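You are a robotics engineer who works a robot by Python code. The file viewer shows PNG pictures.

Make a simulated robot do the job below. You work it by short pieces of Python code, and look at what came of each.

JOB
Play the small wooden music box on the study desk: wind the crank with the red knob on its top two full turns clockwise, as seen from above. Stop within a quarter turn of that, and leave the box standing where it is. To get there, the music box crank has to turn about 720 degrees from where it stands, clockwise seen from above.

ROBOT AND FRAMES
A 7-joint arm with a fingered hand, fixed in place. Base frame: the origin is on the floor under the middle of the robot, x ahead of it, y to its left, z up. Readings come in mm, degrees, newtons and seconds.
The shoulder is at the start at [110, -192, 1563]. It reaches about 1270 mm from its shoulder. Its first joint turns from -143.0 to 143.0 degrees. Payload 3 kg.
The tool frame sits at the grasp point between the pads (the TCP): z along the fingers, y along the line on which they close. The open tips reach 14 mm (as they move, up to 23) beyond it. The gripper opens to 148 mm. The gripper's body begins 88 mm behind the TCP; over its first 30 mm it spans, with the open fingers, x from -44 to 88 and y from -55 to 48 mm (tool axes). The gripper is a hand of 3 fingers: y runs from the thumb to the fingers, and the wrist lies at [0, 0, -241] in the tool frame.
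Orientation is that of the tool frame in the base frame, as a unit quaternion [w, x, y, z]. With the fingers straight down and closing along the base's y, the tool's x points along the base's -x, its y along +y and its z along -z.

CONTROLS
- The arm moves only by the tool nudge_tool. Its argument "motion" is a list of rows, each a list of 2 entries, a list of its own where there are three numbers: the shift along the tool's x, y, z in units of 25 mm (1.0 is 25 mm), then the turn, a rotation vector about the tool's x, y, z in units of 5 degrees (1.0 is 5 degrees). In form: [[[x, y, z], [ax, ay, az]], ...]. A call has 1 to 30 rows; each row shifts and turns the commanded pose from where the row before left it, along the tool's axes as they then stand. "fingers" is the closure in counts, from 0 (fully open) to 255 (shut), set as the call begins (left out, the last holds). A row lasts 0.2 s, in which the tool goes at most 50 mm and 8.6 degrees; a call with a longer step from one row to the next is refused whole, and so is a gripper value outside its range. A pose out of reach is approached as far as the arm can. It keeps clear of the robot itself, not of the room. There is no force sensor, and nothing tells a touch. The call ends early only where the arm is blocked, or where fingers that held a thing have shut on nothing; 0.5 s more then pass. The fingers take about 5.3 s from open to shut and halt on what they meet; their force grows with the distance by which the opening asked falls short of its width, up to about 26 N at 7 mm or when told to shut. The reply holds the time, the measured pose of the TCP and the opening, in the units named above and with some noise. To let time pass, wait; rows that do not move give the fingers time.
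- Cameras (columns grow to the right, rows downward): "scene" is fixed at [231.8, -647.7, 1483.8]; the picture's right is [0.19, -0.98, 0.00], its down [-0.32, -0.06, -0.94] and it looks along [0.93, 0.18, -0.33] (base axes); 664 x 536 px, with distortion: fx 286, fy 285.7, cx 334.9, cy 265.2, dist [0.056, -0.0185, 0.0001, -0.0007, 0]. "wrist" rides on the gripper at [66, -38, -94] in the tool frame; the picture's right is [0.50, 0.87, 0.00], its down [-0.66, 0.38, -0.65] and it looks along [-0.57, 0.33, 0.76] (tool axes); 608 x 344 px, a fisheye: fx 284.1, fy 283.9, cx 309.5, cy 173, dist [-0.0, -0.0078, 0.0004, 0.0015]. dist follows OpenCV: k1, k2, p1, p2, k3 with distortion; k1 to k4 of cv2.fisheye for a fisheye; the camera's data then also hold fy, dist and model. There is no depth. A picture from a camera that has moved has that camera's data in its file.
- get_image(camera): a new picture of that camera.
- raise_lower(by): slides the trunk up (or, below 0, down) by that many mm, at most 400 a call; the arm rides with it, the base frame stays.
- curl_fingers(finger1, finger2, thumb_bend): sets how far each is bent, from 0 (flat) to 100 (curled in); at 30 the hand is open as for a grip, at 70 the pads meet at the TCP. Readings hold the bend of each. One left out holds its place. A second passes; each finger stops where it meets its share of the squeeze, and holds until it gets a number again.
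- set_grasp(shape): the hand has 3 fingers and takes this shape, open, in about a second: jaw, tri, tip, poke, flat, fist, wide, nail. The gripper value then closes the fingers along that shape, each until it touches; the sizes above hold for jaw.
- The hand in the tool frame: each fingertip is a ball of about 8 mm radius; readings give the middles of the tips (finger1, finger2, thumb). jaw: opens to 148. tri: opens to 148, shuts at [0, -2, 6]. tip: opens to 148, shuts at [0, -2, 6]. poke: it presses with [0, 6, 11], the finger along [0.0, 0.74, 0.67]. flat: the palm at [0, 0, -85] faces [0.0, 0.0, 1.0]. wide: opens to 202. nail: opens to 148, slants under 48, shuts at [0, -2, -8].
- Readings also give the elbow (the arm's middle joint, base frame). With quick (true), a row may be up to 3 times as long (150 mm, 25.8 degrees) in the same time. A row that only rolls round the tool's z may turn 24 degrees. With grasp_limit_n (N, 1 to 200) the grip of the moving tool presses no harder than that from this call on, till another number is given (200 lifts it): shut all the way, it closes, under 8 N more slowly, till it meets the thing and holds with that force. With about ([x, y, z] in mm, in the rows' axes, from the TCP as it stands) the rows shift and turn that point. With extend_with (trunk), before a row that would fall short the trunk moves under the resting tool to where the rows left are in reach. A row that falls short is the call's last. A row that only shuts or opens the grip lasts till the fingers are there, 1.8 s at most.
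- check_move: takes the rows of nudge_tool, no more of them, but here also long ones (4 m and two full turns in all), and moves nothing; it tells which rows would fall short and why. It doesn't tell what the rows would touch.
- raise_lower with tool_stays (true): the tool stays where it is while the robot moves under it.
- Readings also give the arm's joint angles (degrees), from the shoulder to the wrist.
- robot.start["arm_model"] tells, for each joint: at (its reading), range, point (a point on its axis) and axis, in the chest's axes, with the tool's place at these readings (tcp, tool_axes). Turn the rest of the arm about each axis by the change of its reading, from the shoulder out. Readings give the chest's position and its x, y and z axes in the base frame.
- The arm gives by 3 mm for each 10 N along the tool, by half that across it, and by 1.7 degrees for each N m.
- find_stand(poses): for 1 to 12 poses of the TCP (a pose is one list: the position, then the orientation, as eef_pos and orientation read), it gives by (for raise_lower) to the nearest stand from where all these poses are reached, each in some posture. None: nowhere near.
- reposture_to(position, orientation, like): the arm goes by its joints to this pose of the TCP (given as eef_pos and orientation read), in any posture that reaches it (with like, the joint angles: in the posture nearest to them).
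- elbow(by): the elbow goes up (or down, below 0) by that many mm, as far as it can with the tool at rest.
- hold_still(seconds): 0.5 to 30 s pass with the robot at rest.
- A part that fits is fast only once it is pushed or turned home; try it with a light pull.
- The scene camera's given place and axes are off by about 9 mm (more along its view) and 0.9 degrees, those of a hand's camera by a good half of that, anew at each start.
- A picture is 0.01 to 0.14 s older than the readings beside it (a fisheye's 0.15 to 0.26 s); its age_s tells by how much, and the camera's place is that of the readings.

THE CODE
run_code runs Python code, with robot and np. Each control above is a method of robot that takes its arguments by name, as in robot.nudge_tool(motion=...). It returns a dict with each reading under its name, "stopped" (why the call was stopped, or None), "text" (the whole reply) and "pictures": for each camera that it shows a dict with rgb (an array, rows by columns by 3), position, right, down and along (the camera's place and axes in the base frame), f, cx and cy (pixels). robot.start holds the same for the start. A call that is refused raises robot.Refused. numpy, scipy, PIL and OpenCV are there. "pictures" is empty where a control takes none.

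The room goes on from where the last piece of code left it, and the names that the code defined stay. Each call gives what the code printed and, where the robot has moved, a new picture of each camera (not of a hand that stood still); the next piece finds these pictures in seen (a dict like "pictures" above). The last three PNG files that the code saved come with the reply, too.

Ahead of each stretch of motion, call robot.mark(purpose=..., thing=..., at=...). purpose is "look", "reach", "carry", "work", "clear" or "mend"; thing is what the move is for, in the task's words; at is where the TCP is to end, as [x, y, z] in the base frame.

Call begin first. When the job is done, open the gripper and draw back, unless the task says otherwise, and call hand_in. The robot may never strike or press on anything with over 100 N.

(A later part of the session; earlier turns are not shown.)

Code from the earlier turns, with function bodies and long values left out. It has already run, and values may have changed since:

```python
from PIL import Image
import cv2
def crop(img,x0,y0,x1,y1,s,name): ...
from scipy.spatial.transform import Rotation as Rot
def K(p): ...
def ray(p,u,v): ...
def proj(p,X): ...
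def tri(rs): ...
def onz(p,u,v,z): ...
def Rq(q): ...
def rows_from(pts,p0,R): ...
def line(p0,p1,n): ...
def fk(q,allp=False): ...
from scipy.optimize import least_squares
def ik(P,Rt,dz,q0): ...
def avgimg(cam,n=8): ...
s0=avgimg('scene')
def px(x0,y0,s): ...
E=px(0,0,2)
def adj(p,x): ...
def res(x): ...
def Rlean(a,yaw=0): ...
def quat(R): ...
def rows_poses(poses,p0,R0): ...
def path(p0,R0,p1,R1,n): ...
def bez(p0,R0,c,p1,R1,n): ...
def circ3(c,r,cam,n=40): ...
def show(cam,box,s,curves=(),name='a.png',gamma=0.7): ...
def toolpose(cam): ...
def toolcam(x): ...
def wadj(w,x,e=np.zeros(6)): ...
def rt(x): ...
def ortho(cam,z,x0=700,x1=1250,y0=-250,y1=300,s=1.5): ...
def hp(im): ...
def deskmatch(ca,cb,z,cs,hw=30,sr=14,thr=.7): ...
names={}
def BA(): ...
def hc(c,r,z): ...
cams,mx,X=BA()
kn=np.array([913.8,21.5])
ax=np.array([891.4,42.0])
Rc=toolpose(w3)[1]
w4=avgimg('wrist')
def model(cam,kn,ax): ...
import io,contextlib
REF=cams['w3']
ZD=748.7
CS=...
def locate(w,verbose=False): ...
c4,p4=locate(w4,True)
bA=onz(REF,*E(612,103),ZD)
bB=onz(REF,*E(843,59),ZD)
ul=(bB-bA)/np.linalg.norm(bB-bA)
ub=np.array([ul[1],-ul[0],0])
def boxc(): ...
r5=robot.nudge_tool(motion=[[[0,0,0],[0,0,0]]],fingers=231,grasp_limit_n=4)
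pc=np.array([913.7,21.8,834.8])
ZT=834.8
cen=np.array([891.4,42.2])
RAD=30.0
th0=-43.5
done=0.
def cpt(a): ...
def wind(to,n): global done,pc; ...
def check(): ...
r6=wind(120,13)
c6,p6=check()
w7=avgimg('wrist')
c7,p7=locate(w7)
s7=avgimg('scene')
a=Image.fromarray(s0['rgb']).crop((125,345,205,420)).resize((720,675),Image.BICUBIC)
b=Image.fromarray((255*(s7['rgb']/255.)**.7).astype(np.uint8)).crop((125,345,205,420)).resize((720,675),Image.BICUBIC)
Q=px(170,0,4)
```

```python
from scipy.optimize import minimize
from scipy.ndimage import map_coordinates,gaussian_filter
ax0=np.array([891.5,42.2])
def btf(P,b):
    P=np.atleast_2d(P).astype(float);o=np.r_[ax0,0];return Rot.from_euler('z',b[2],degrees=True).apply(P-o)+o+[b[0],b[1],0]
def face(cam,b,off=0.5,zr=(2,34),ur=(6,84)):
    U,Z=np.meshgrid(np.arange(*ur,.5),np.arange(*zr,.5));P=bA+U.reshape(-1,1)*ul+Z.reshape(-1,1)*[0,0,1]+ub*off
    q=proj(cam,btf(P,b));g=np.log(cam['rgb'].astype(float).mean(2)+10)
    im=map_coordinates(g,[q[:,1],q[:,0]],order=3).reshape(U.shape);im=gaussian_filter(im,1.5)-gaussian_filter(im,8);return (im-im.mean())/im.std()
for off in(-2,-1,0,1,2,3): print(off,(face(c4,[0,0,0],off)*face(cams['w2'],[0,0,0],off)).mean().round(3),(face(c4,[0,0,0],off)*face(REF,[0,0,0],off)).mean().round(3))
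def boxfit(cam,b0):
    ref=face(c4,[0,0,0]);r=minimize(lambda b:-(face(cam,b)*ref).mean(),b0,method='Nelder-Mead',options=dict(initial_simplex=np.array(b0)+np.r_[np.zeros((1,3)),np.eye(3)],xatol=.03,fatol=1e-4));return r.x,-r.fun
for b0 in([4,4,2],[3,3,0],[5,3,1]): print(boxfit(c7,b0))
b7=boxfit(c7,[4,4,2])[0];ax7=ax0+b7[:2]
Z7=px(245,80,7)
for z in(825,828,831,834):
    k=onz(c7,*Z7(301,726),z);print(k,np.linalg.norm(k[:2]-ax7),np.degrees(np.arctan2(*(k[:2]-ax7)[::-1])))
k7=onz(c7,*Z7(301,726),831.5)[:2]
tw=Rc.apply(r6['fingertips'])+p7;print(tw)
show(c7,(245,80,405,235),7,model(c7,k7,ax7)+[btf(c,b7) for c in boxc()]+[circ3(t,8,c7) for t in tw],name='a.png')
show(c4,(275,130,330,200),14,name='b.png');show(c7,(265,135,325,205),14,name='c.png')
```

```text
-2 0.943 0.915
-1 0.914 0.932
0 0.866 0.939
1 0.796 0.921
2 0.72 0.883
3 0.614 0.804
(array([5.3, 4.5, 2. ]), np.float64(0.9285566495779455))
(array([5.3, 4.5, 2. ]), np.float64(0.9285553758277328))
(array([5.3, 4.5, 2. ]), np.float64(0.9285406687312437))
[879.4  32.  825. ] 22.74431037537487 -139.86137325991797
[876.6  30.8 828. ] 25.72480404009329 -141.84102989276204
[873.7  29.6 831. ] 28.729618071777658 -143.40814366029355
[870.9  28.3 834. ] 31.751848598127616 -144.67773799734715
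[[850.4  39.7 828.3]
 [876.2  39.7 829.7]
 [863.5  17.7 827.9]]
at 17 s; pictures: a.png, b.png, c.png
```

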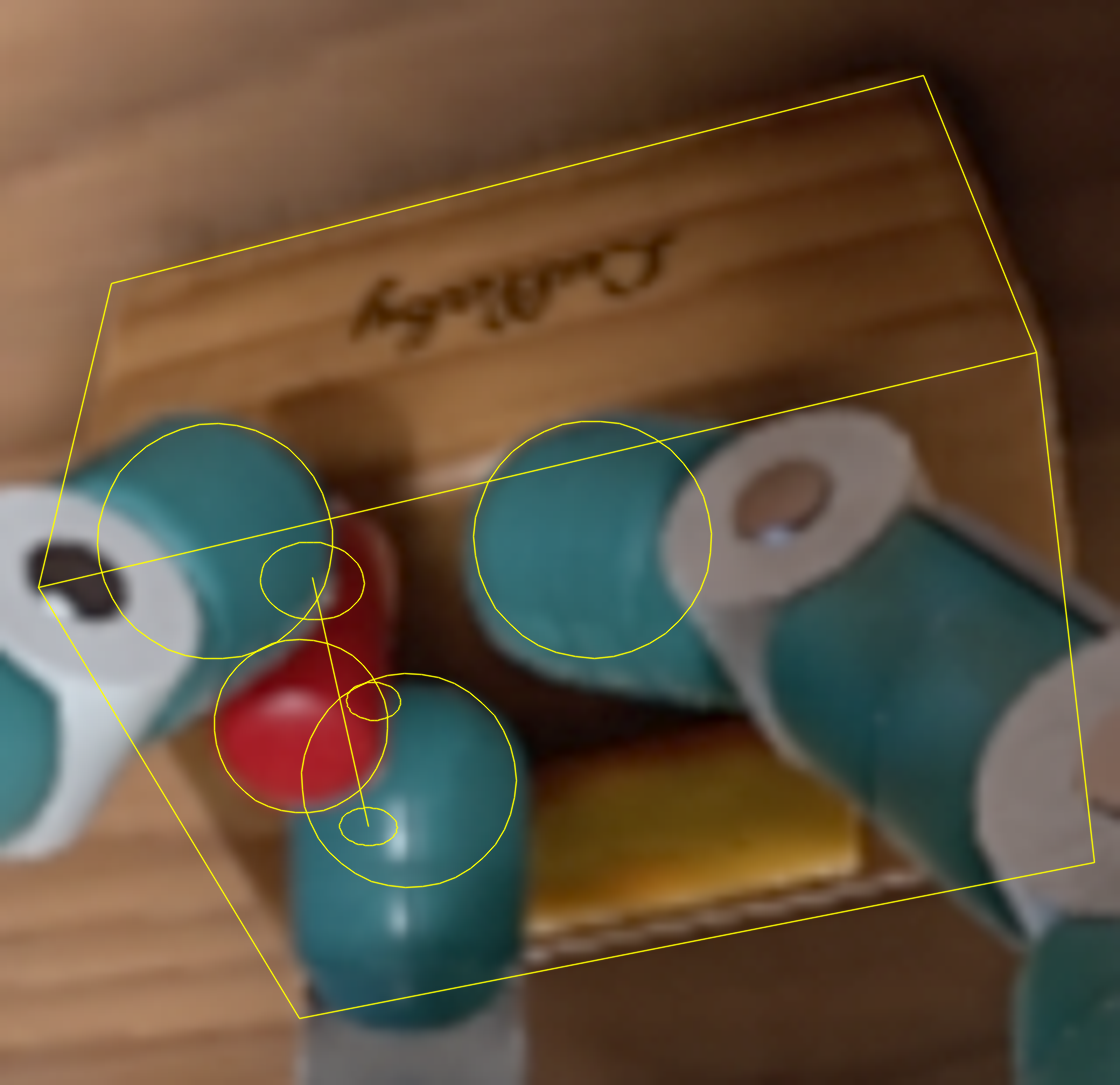

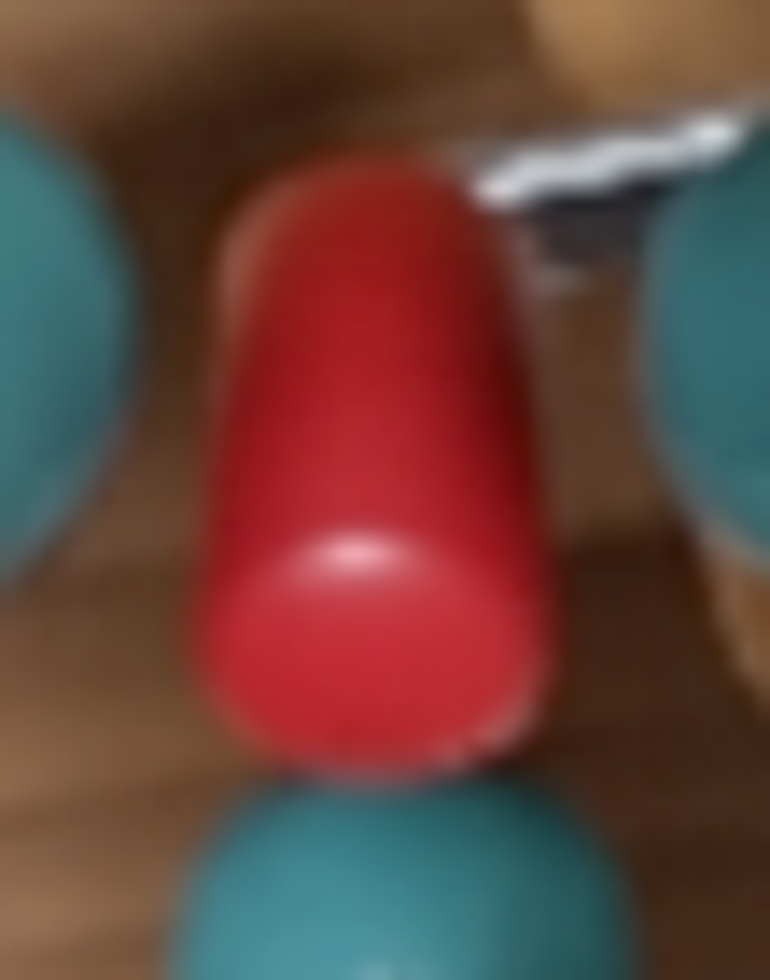

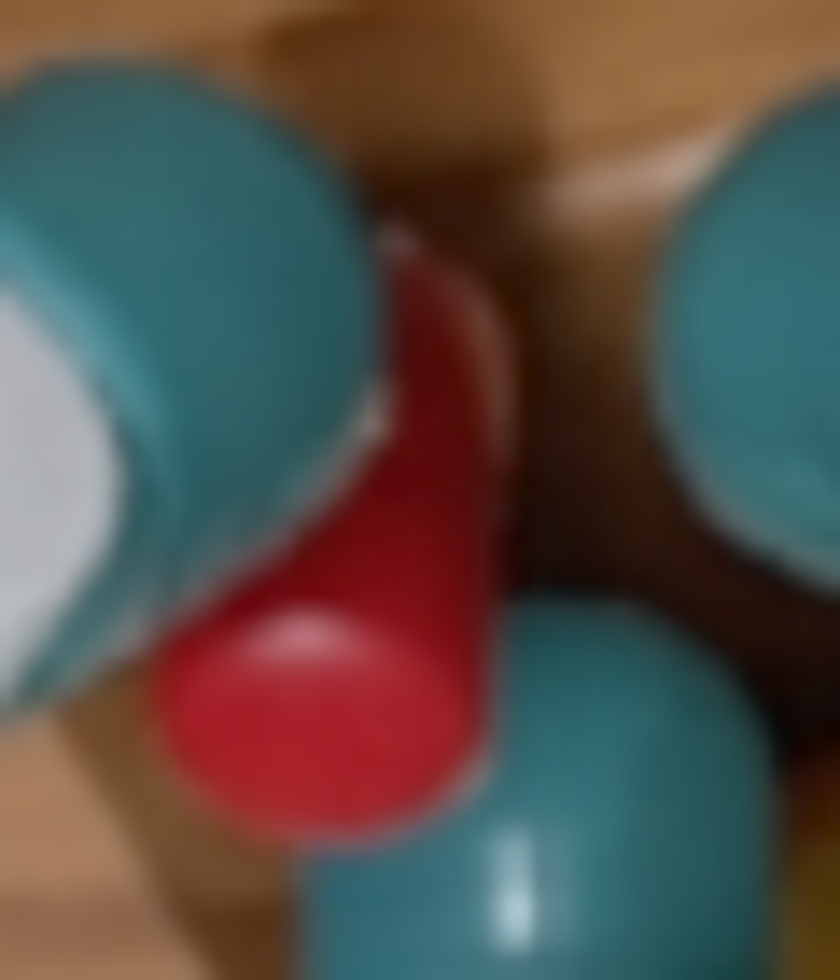

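```python
bc=(bA+bB)/2+ub*33
def btf6(P,b):
    P=np.atleast_2d(P).astype(float);R=Rot.from_rotvec(np.radians(b[3]*ul+b[4]*ub+b[5]*np.array([0,0,1.])));return R.apply(P-bc)+bc+b[:3]
def patch(cam,b,P,shape,s2=8):
    q=proj(cam,btf6(P,b));g=np.log(cam['rgb'].astype(float)+10)
    out=[]
    for ch in (g.mean(2),2*(g[...,0]-g[...,2])):
        im=map_coordinates(ch,[q[:,1],q[:,0]],order=1).reshape(shape);out.append(gaussian_filter(im,1.5)-gaussian_filter(im,s2))
    im=np.array(out);return (im-im.mean())/im.std()
def grid(o,a,ar,b_,br):
    U,V=np.meshgrid(np.arange(*ar,.5),np.arange(*br,.5));return o+U.reshape(-1,1)*a+V.reshape(-1,1)*b_,U.shape
ez=np.array([0,0,1.])
PF=grid(bA-ub*.5,ul,(4,86),ez,(3,36));PR=grid(bA-ub*.5,ul,(80,96),ez,(3,54));PL=grid(bA-ub*.5,ul,(-6,8),ez,(3,26))
def rgbpatch(cam,b,P,shape):
    q=proj(cam,btf6(P,b)).astype(np.float32);return cv2.resize(cv2.remap((255*(cam['rgb']/255.)**.7).astype(np.uint8),q[:,0].reshape(shape),q[:,1].reshape(shape),cv2.INTER_CUBIC),None,fx=3,fy=3,interpolation=cv2.INTER_CUBIC)
def fit6(cam,b0,PS=((PF,3),(PR,1),(PL,.5))):
    refs=[patch(c4,np.zeros(6),*P) for P,w in PS]
    f=lambda b:-sum(w*(patch(cam,b,*P)*r).mean() for (P,w),r in zip(PS,refs))/sum(w for P,w in PS)
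    r=minimize(f,b0,method='Nelder-Mead',options=dict(initial_simplex=np.array(b0)+np.r_[np.zeros((1,6)),1.5*np.eye(6)],xatol=.05,fatol=1e-4,maxfev=500));return r.x,-r.fun
for b0 in([5,4,0,0,0,2],[2,2,2,0,3,0],[2,2,2,0,-3,0]):
    b,sc_=fit6(c7,np.array(b0,float));print(b,sc_,btf6([bA,bB,bA+ub*66,bB+ub*66],b)[:,2]-ZD)
PV=grid(bA-ub*.5,ul,(-10,100),ez,(-8,60))
Image.fromarray(np.vstack([rgbpatch(c4,np.zeros(6),*PV),rgbpatch(c7,b,*PV)])).save('b.png')
show(c7,(245,80,405,235),7,[btf6(c,b) for c in boxc()]+[btf6(X[names['gold']],b)],name='a.png')
```

```text
[ 2.6  4.5  1.  -0.1  0.2  2.2] 0.6840434699856295 [0.8 1.1 0.9 1.2]
[2.7 4.4 0.8 0.  0.  2.1] 0.6839754835680854 [0.8 0.8 0.8 0.8]
[ 2.6  4.5  1.  -0.   0.2  2.2] 0.6840446874097598 [0.8 1.1 0.9 1.2]
at 17 s; pictures: b.png, a.png
```

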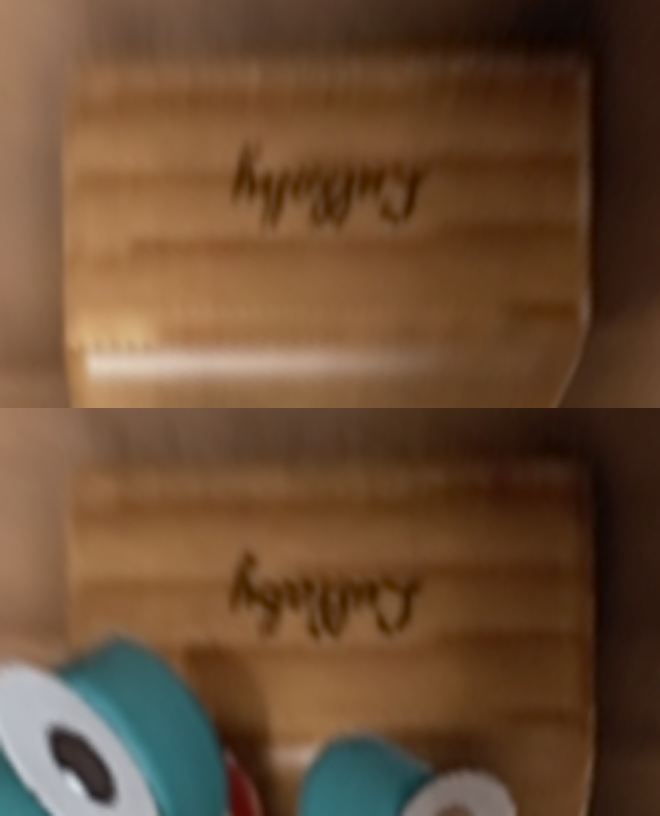

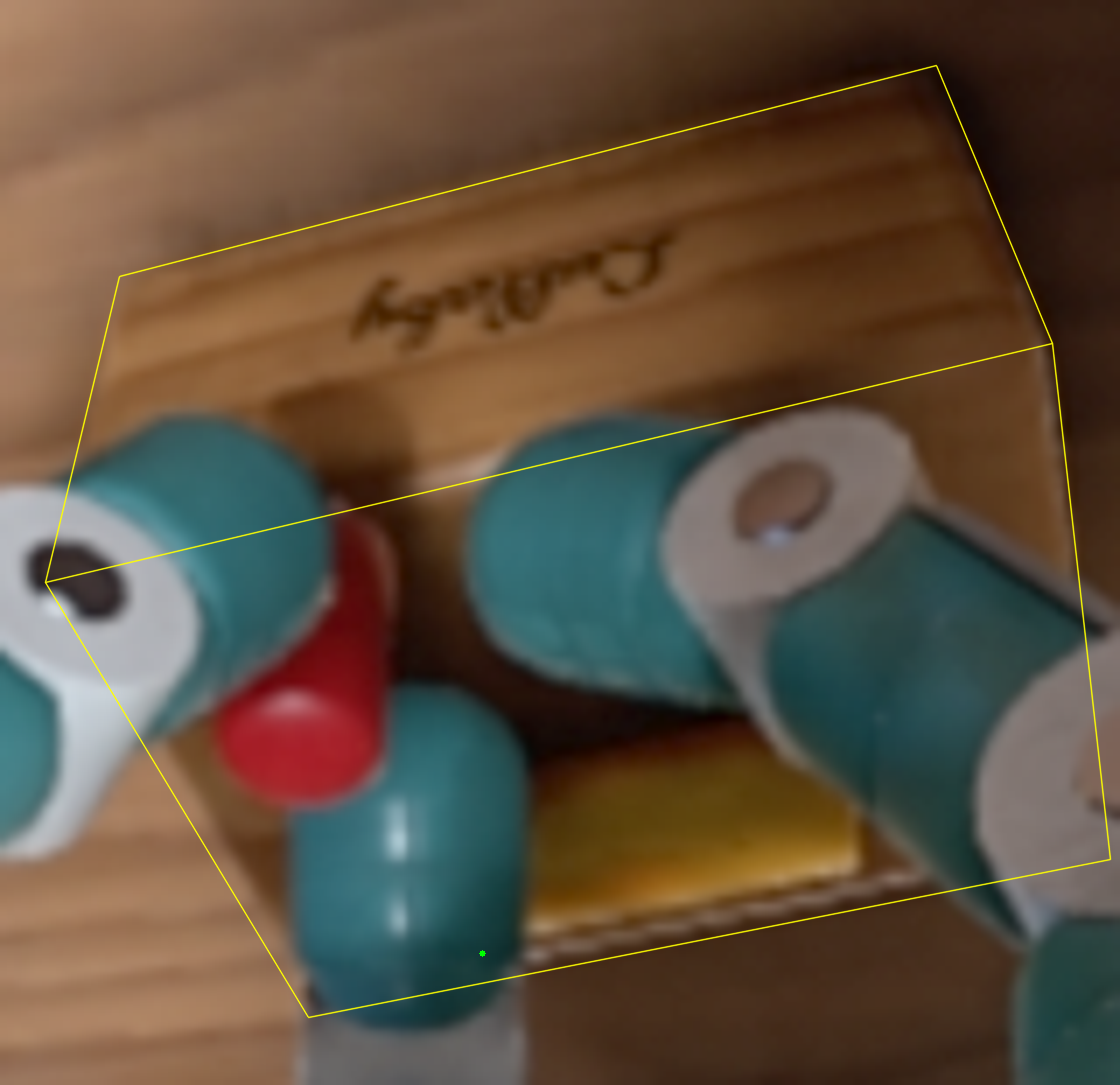

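```python
ktop=lambda cam,u,v,z=834.5: onz(cam,u,v,z)
k4=ktop(c4,*px(275,130,14)(372,660));k7=ktop(c7,*px(265,135,14)(320,727));print(k4,k7)
ax7=np.array([895.9,47.0]);print(np.linalg.norm(k7[:2]-ax7),np.linalg.norm(k4[:2]-ax0))
pc=np.array([863.1,32.5,834.5]);tgt=np.array([871.3,28.5,833.5])
robot.mark(purpose='mend',thing='red knob of the music box crank',at=[float(v) for v in tgt])
ps=[(pc+(tgt-pc)*k,Rc) for k in (.02,.08,.3,.6,.87,1)]
r8=robot.nudge_tool(motion=rows_poses(ps,pc,Rc),fingers=217);pc=tgt;print(r8['text'])
w8=avgimg('wrist',4);c8,p8=locate(w8);print(p8,boxfit(c8,[4,4,2]))
def model(cam,kn,ax): return [hc(kn,6,834.5),hc(kn,6,815),hc(ax,2.5,800),hc(ax,2.5,815),np.array([np.r_[ax,815],np.r_[kn,815]])]
show(c8,(245,110,365,235),8,model(c8,k7[:2],ax7)+[circ3(t,8,c8) for t in Rc.apply(r8['fingertips'])+p8],name='a.png')
```

```text
[914.   21.3 834.5] [872.5  29.1 834.5]
29.50124403307908 30.67534198687897
time_s: 18.8
eef_pos: [869.1, 31.1, 835.2]
orientation: [0.026, 0.0, 1.0, 0.011]
width: 21.9
shape: jaw
bend: [64.0, 64.0, 64.0]
fingertips: [[16.7, 9.8, 6.4], [-16.5, 8.9, 5.8], [-0.2, -18.8, 5.9]]
joint angles: [26.3, 32.2, -28.9, -1.1, 5.1, -28.7, -58.7]
elbow: [634.9, -108.7, 1184.2]
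joints allow a turn about the tool's z of: [230.0, -110.0]
trunk travel left (down, up): [-461.0, 429.0]
chest position: [2.9, -0.5, 1258.1]
chest axes: [[1.0, -0.0001, -0.0023], [0.0001, 1.0, 0.001], [0.0023, -0.001, 1.0]]
[870.2  31.2 833.3] (array([6. , 5.1, 2.7]), np.float64(0.9375665832604463))
at 19 s; pictures: scene, wrist, a.png
```

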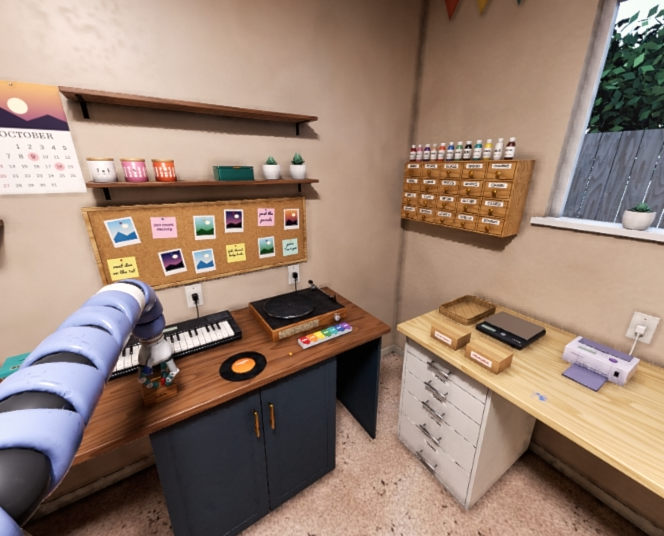

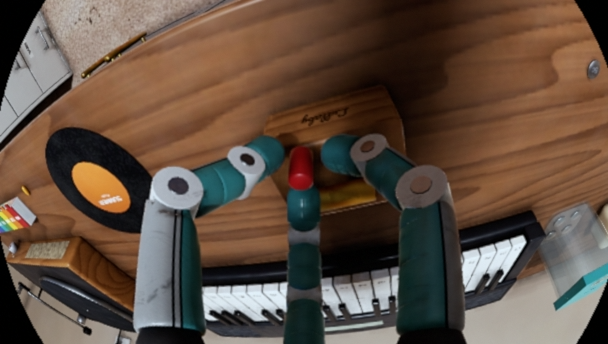

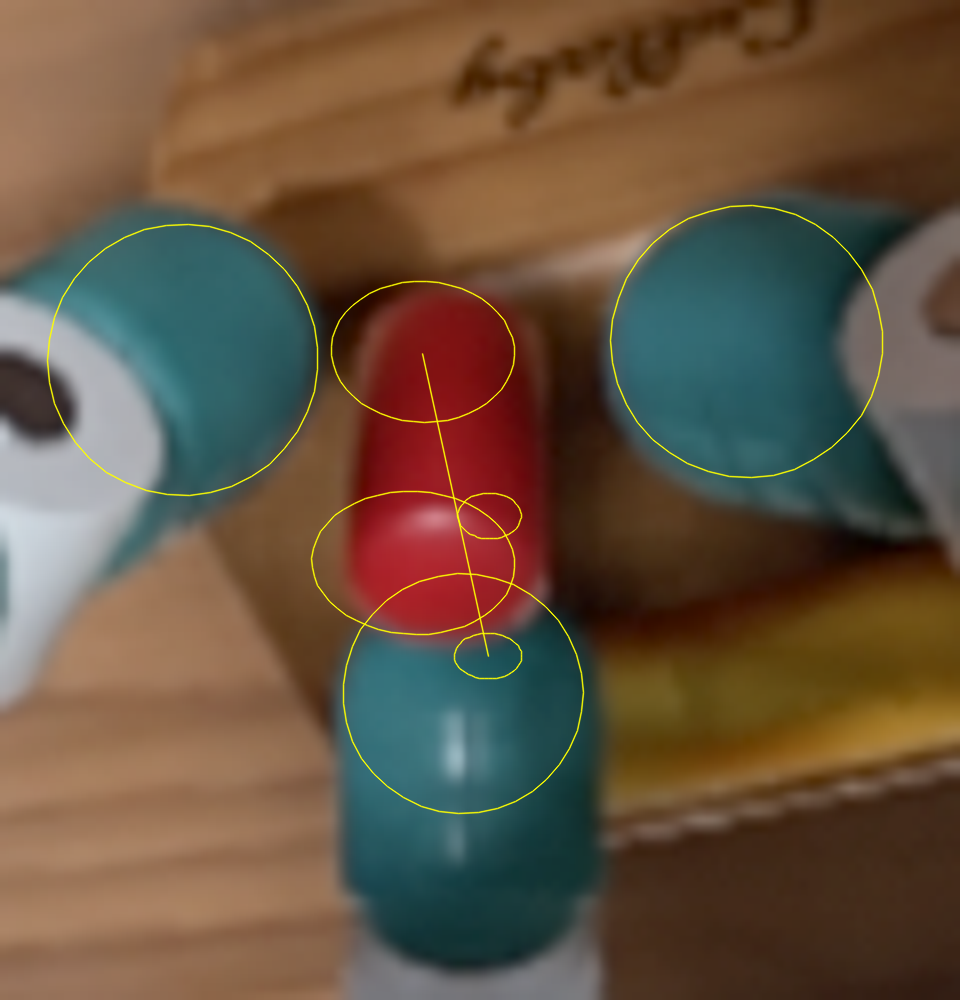

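```python
k8=ktop(c8,*px(245,110,8)(449,573));print(k8)
pc=p8.copy();tgt=np.array([k8[0]-.3,k8[1]-.1,833.3])
robot.mark(purpose='mend',thing='red knob of the music box crank',at=[float(v) for v in tgt])
r9=robot.nudge_tool(motion=rows_poses([(tgt,Rc)]*5,pc,Rc),fingers=255,grasp_limit_n=7);pc=tgt;print(r9['text'],r9['stopped'])
w9=avgimg('wrist',4);c9,p9=locate(w9);print(p9,boxfit(c9,[4,4,2]))
show(c9,(245,110,365,235),8,model(c9,k8[:2],ax7)+[circ3(t,8,c9) for t in Rc.apply(r9['fingertips'])+p9],name='a.png')
```

```text
[872.   31.2 834.5]
time_s: 20.3
eef_pos: [871.1, 30.8, 834.0]
orientation: [0.026, 0.0, 1.0, 0.011]
width: 7.3
shape: jaw
bend: [67.0, 69.0, 68.0]
fingertips: [[10.7, 7.1, 5.9], [-8.7, 5.0, 6.2], [0.0, -12.1, 5.4]]
joint angles: [25.8, 32.2, -28.6, -1.1, 4.9, -28.7, -58.9]
elbow: [630.0, -106.0, 1183.2]
joints allow a turn about the tool's z of: [230.0, -110.0]
trunk travel left (down, up): [-461.0, 429.0]
chest position: [2.9, -0.5, 1258.1]
chest axes: [[1.0, 0.0, -0.0023], [0.0, 1.0, 0.001], [0.0023, -0.001, 1.0]] None
[872.7  30.8 833.2] (array([6.5, 5. , 2.8]), np.float64(0.9651967471389121))
at 20 s; pictures: scene, wrist, a.png
```

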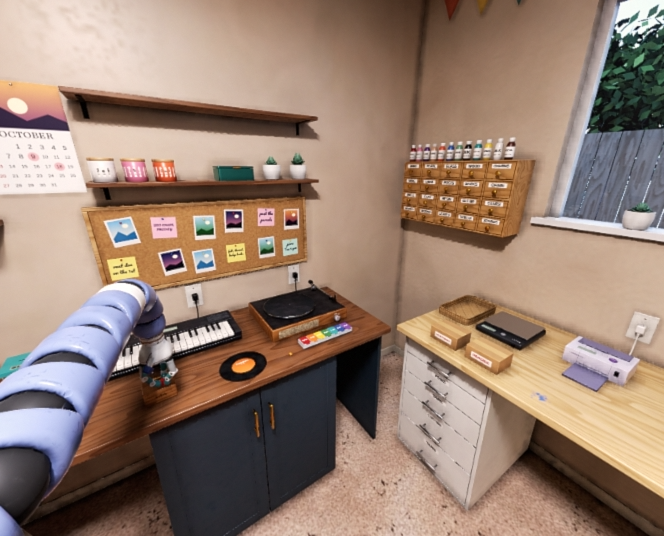

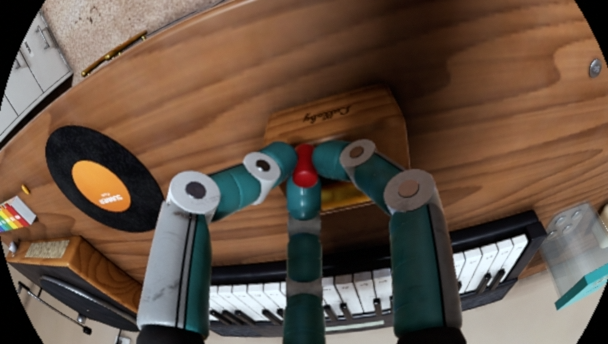

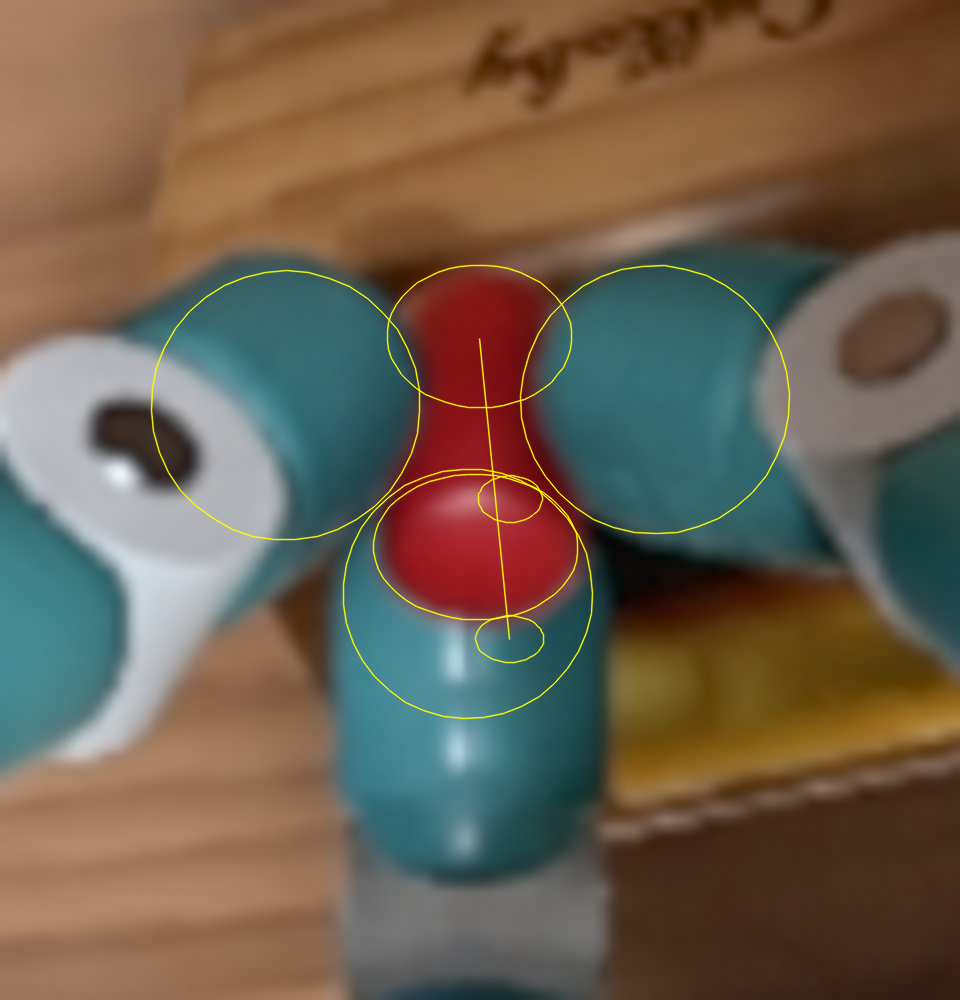

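```python
cen=np.array([897.7,46.9]);RAD=30.0;done=104.;ZT=832.8;pc=np.array([872.4,30.8,833.2])
blast=np.array([6.5,5,2.8])
def check():
    global blast
    w=avgimg('wrist',4);c,p=locate(w);b,q=boxfit(c,blast);print('seen tcp',p,'commanded',pc,'box',b,round(q,2))
    if q>.6: blast=b
    a=ax0+blast[:2]+[-.6,.2]
    k=a+30*np.array([np.cos(np.radians(th0-done)),np.sin(np.radians(th0-done))])
    show(c,(190,0,480,260),4,model(c,k,a)+[btf(x,blast) for x in boxc()],'a.png');return c,p
r10=wind(150,6);c10,p10=check()
```

```text
time_s: 21.9
eef_pos: [866.1, 53.0, 834.5]
orientation: [0.026, 0.0, 1.0, 0.011]
width: 7.3
shape: jaw
bend: [68.0, 70.0, 68.0]
fingertips: [[10.2, 7.9, 6.0], [-9.1, 3.0, 4.9], [0.0, -12.1, 5.4]]
joint angles: [23.4, 32.1, -28.1, -1.0, 4.5, -28.8, -57.3]
elbow: [632.9, -90.8, 1184.4]
joints allow a turn about the tool's z of: [230.0, -110.0]
trunk travel left (down, up): [-461.0, 429.0]
chest position: [3.0, -0.5, 1258.1]
chest axes: [[1.0, -0.0001, -0.0023], [0.0001, 1.0, 0.001], [0.0023, -0.001, 1.0]] None
seen tcp [867.6  52.  833. ] commanded [868.5  53.9 832.8] box [7.4 5.8 3.1] 0.34
at 22 s; pictures: scene, wrist, a.png
```

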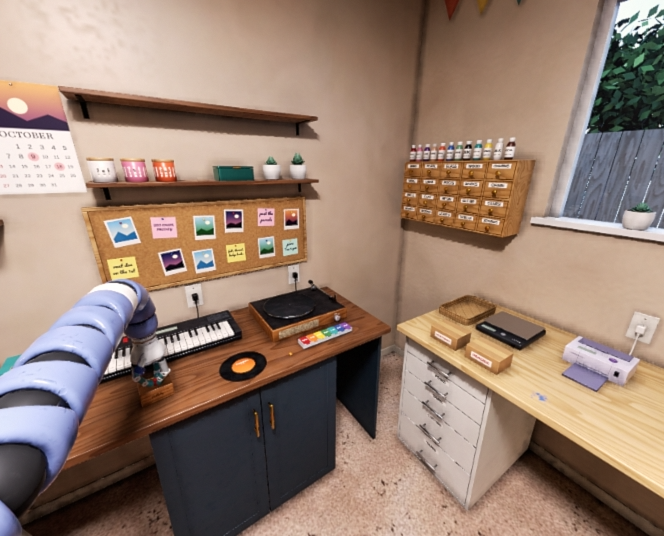

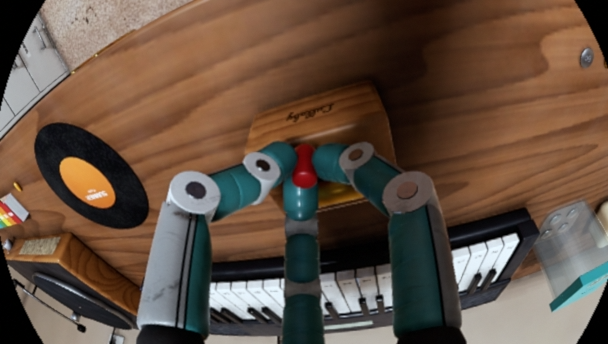

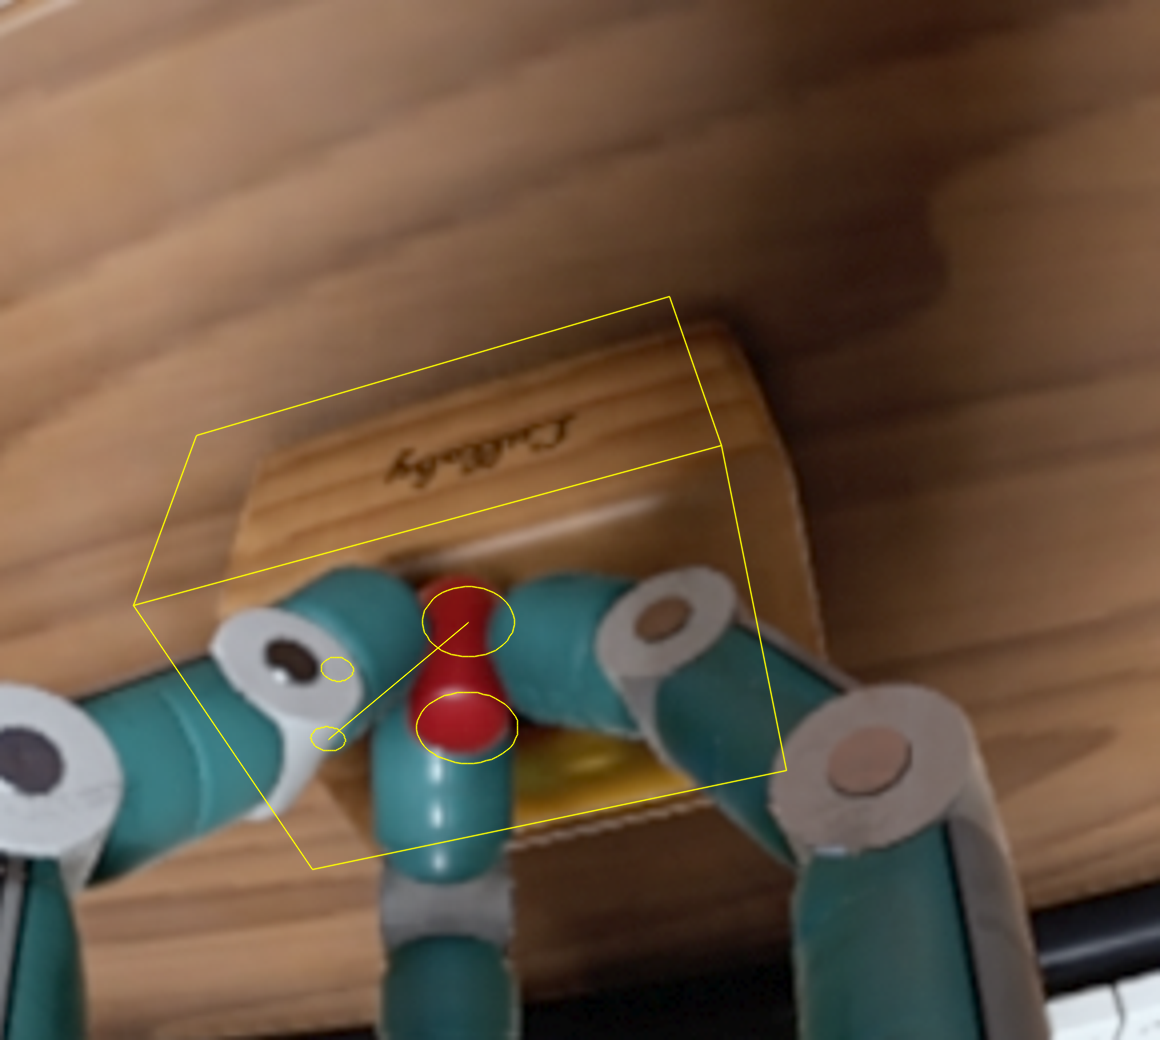

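```python
def boxsearch(cam,c0=(0,0),rg=26):
    ref=face(c4,[0,0,0]);best=[]
    g=np.log(cam['rgb'].astype(float).mean(2)+10)
    U,Z=np.meshgrid(np.arange(6,84,1.),np.arange(2,34,1.));P=bA+U.reshape(-1,1)*ul+Z.reshape(-1,1)*ez+ub*.5;rf_=ref[::2,::2]
    for t in(-6,-2,2,6):
      for dx in np.arange(-rg,rg+1,2.)+c0[0]:
        for dy in np.arange(-rg,rg+1,2.)+c0[1]:
            q=proj(cam,btf(P,[dx,dy,t]));im=map_coordinates(g,[q[:,1],q[:,0]],order=1).reshape(U.shape);im=gaussian_filter(im,.9)-gaussian_filter(im,4)
            best.append((((im-im.mean())/(im.std()+1e-6)*rf_).mean(),dx,dy,t))
    best.sort(reverse=True);return max([boxfit(cam,np.array(b[1:],float)) for b in best[:3]],key=lambda r:r[1])
b10,q=boxsearch(c10,(3,18),12);print(b10,q)
print(fit6(c10,np.r_[b10[0]-1,b10[1],0,0,0,b10[2]]),fit6(c9,np.r_[5,5,0,0,0,2.8]))
blast=b10
show(c10,(235,70,410,235),6,[btf(x,b10) for x in boxc()],'a.png')
k10=ktop(c10,*px(190,0,4)(459,716));a10=ax0+b10[:2];print(k10,a10,np.linalg.norm(k10[:2]-a10),np.degrees(np.arctan2(*(k10[:2]-a10)[::-1])))
```

```text
[ 5.8 16.3  3.8] 0.9675756185959591
(array([ 1.8, 16.1,  1.9,  0.1,  0.7,  4.3]), np.float64(0.8554419410134496)) (array([3.6, 4.6, 0.6, 0.5, 0.2, 3.1]), np.float64(0.875300603901362))
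[866.8  52.5 834.5] [897.3  58.5] 31.086373360841915 -168.88854250901434
at 22 s; pictures: a.png
```

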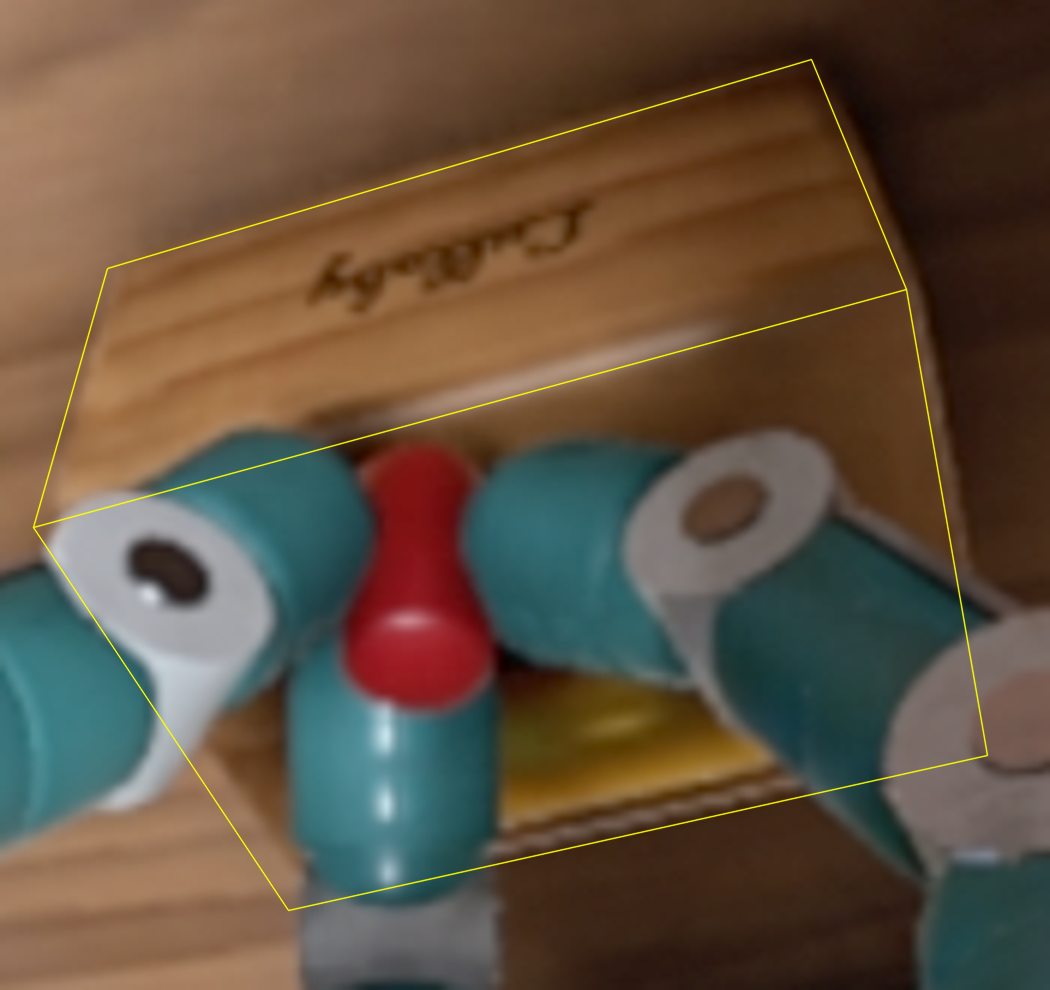

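```python
pc=np.array([868.3,52.9,833.0]);Rb=Rc;Rcur=Rc;ZT=833.1
aS=np.array([896.6,58.4]);koff=np.array([-.8,.5])
sm=lambda x:(lambda t:t*t*(3-2*t))(np.clip(x,0,1))
def rot2(v,a): a=np.radians(a);return np.array([v[0]*np.cos(a)-v[1]*np.sin(a),v[0]*np.sin(a)+v[1]*np.cos(a)])
def stroke1(psi):
    adv=psi-14*sm(psi/50);th=-169-adv;a=aS+(ax0-aS)*sm((adv-45)/135)
    k=a+rot2([30.1,0],th);return np.r_[k-rot2(koff,-psi),ZT],Rb*Rot.from_euler('z',psi,degrees=True),th,a
def ramp(a,b,n):
    w=np.ones(n);w[0]=w[-1]=.55;return a+(b-a)*np.cumsum(w)/w.sum()
print(robot.check_move(motion=rows_poses([stroke1(s)[:2] for s in ramp(0,220,28)],pc,Rcur))['text'])
ps=[stroke1(s)[:2] for s in ramp(0,90,12)]
robot.mark(purpose='work',thing='music box crank',at=[float(v) for v in ps[-1][0]])
r11=robot.nudge_tool(motion=rows_poses(ps,pc,Rcur));pc,Rcur=ps[-1];print(r11['text'],r11['stopped'],pc)
def deskmask(cam,b):
    o=ortho(cam,ZD).astype(float);m=(o[...,0]>1.25*o[...,1])&(o[...,1]>1.1*o[...,2])&(o[...,0]>30)
    Y,Xg=np.mgrid[:825,:825];s=700+Xg/1.5+300-Y/1.5;m&=(s>810)&(s<1215)
    pts=btf(np.vstack(boxc()+[[bA+ub*68,bB+ub*68]]),b);o_=cam['position'];pp=o_+(pts-o_)*((ZD-o_[2])/(pts[:,2]-o_[2]))[:,None]
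    m=m.astype(np.uint8);cv2.fillConvexPoly(m,cv2.convexHull(np.c_[(pp[:,0]-700)*1.5,(300-pp[:,1])*1.5].astype(np.int32)),0)
    return cv2.erode(cv2.medianBlur(m,5),np.ones((75,75),np.uint8))
REFS=[(c,deskmask(c,b)) for c,b in((cams['w3'],[0,0,0]),(cams['w1'],[0,0,0]),(cams['w2'],[0,0,0]),(c7,b7))]
def locate2(w,b):
    e=np.zeros(6);c=wadj(w,mx,e);m=deskmask(c,b);P=[];uv=[]
    for rc,rm in REFS:
        cs=[(u,v) for u in range(45,780,25) for v in range(45,780,25) if m[v,u] and rm[v,u]]
        with contextlib.redirect_stdout(io.StringIO()): dm=deskmatch(rc,c,ZD,cs,hw=26,sr=12,thr=.85)
        P+=[onz(rc,*a,ZD) for a,_ in dm];uv+=[b_ for _,b_ in dm]
    if len(P)>4:
        P=np.array(P);uv=np.array(uv)
        r=least_squares(lambda e:np.r_[(proj(wadj(w,mx,e),P)-uv).ravel()/1.,e/[1.5,1.5,1.2,.15,.15,.15]],e,loss='soft_l1',f_scale=.7);e=r.x
        print('n',len(P),'med',np.median(np.abs(r.fun[:-6])).round(2),e.round(2).tolist())
    return wadj(w,mx,e),toolpose(w)[0]+e[:3]
_,_,th,a=stroke1(90);bexp=np.r_[a-ax0,4]
w11=avgimg('wrist',4);c11,p11=locate2(w11,bexp);print(p11,th,a)
show(c11,(150,0,480,280),4,model(c11,a+rot2([30,0],th),a)+[btf(x,bexp) for x in boxc()],'a.png')
```

```text
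every row is in reach
fingertips at the last pose, as now bent (base frame): [[923.0, 23.0, 828.0], [911.0, 39.0, 829.0], [928.0, 45.0, 829.0]]
time_s: 24.9
eef_pos: [882.1, 81.8, 834.6]
orientation: [0.01, 0.707, 0.707, 0.024]
width: 5.8
shape: jaw
bend: [67.0, 70.0, 69.0]
fingertips: [[12.6, 6.2, 6.7], [-6.9, 5.3, 5.0], [0.2, -12.0, 7.4]]
joint angles: [12.4, 32.0, -21.9, -1.3, 3.6, -28.7, 31.2]
elbow: [648.5, -51.3, 1185.2]
joints allow a turn about the tool's z of: [150.0, -200.0]
trunk travel left (down, up): [-461.0, 429.0]
chest position: [3.3, -0.5, 1259.7]
chest axes: [[1.0, 0.0, -0.0023], [0.0, 1.0, 0.0007], [0.0023, -0.0007, 1.0]] None [882.7  82.7 833.1]
n 18 med 0.14 [1.52, 1.35, -0.61, 0.08, 0.03, 0.31]
[884.7  85.  833.4] -245.0 [895.9  56.2]
at 25 s; pictures: scene, wrist, a.png
```

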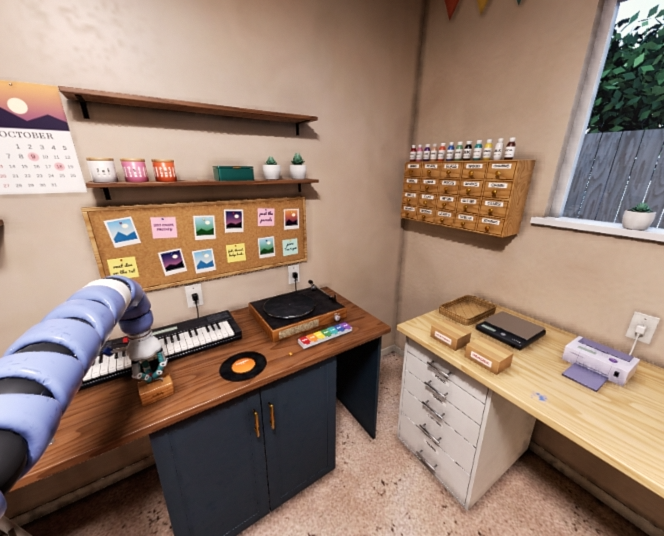

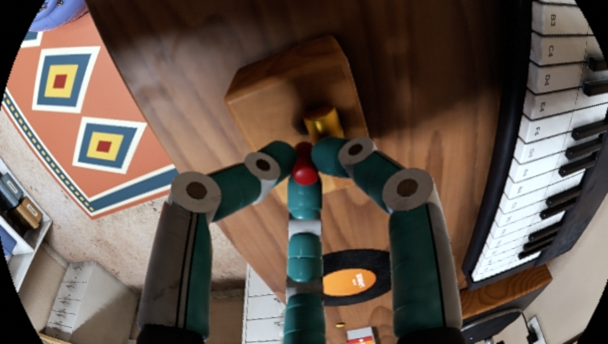

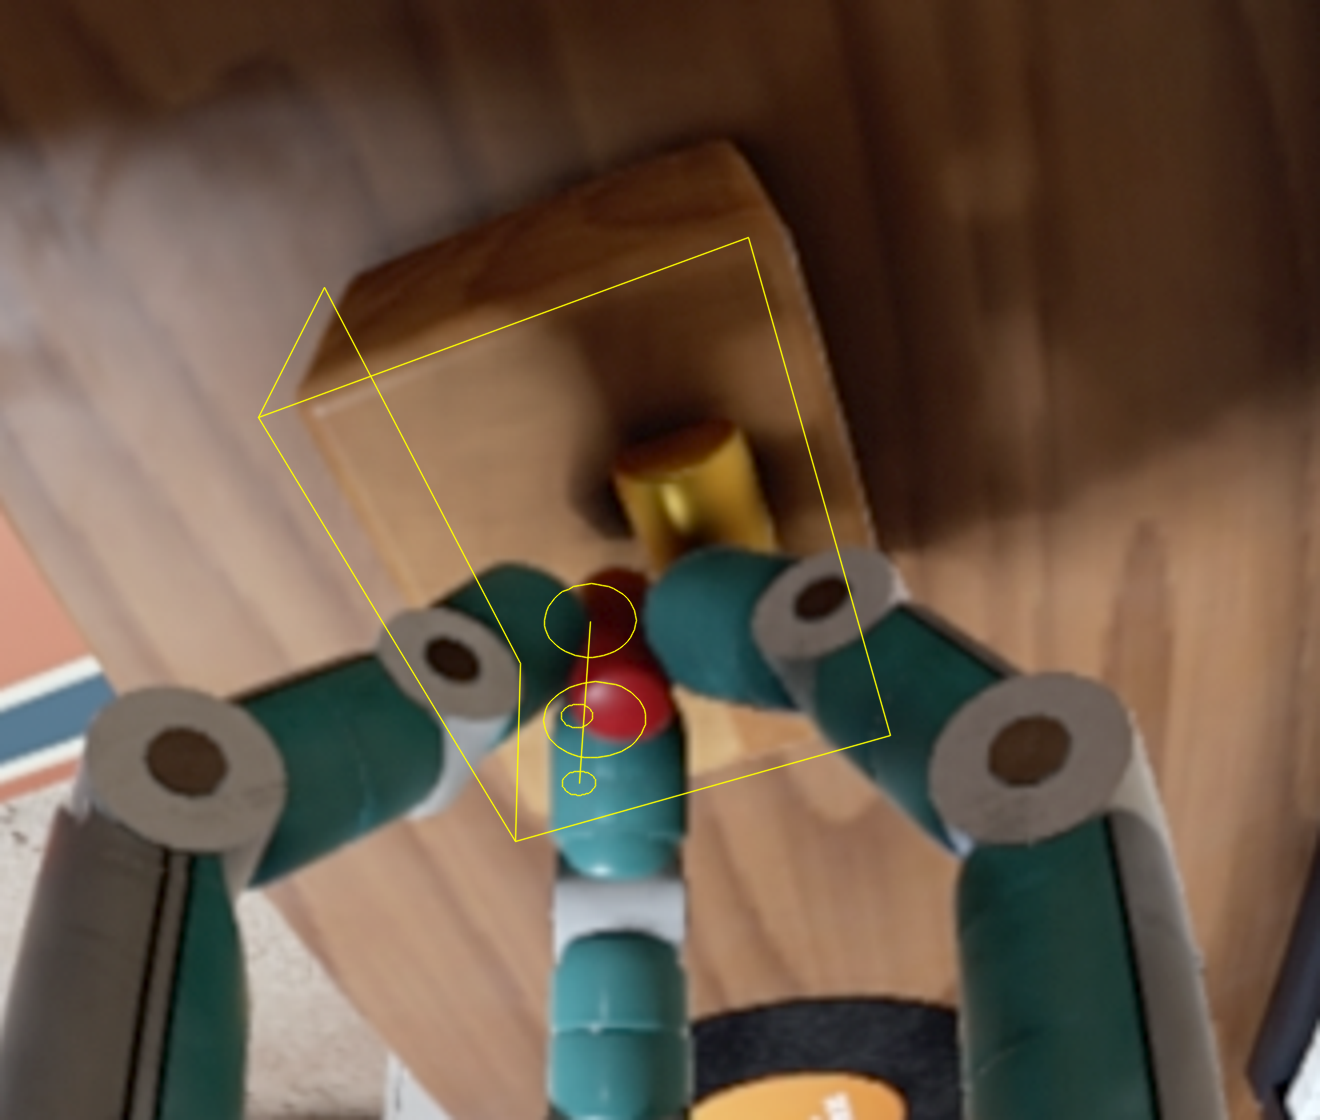

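```python
Q=px(150,0,4)
cB=onz(c11,*Q(352,277),ZD);cC=onz(c11,*Q(733,139),ZD);print(cB,cC,np.linalg.norm(cC-cB),np.degrees(np.arctan2(*(cC-cB)[1::-1])),np.degrees(np.arctan2(ub[1],ub[0])))
print('top front edge',onz(c11,*Q(300,402),ZD+48),onz(c11,*Q(410,598),ZD+48))
print('back edge',onz(c11,*Q(795,245),ZD+46),onz(c11,*Q(877,540),ZD+46))
k11=ktop(c11,*Q(618,705));print('knob',k11)
def scenebox(b0):
    s=avgimg('scene',6);cs=dict(cams['s']);cs0=dict(cs);cs['rgb']=s['rgb'];cs0['rgb']=s0['rgb']
    P,sh=grid(bA,ul,(-8,98),ez,(-6,40))
    def pt(c,b):
        q=proj(c,btf(P,b));g=np.log(c['rgb'].astype(float)+10);o=[]
        for ch in(g.mean(2),2*(g[...,1]-g[...,2])):
            im=map_coordinates(ch,[q[:,1],q[:,0]],order=1).reshape(sh);o.append(gaussian_filter(im,2)-gaussian_filter(im,14))
        o=np.array(o);return (o-o.mean())/o.std()
    ref=pt(cs0,[0,0,0]);r=minimize(lambda b:-(pt(cs,b)*ref).mean(),b0,method='Nelder-Mead',options=dict(initial_simplex=np.array(b0)+np.r_[np.zeros((1,3)),2*np.eye(3)],xatol=.05,fatol=1e-4))
    show(cs,(125,345,205,420),9,[btf(x,r.x) for x in boxc()],'s1.png');show(cs0,(125,345,205,420),9,boxc(),'s0.png')
    Image.fromarray(np.hstack([np.array(Image.open('s0.png')),np.array(Image.open('s1.png'))])).save('b.png')
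    import os;os.remove('s0.png');os.remove('s1.png')
    return r.x,-r.fun
print(scenebox(np.array([6.,17,4])))
```

```text
[836.9  86.8 748.7] [881.6 137.7 748.7] 67.72961703017003 48.69481581163779 44.67776328970797
top front edge [837.7  86.4 796.7] [864.1  63.2 796.7]
back edge [885.1 135.5 794.7] [921.7 103.5 794.7]
knob [884.5  86.8 834.5]
(array([ 5.5, 19.1,  4.4]), np.float64(0.8104048536850006))
at 25 s; pictures: b.png
```

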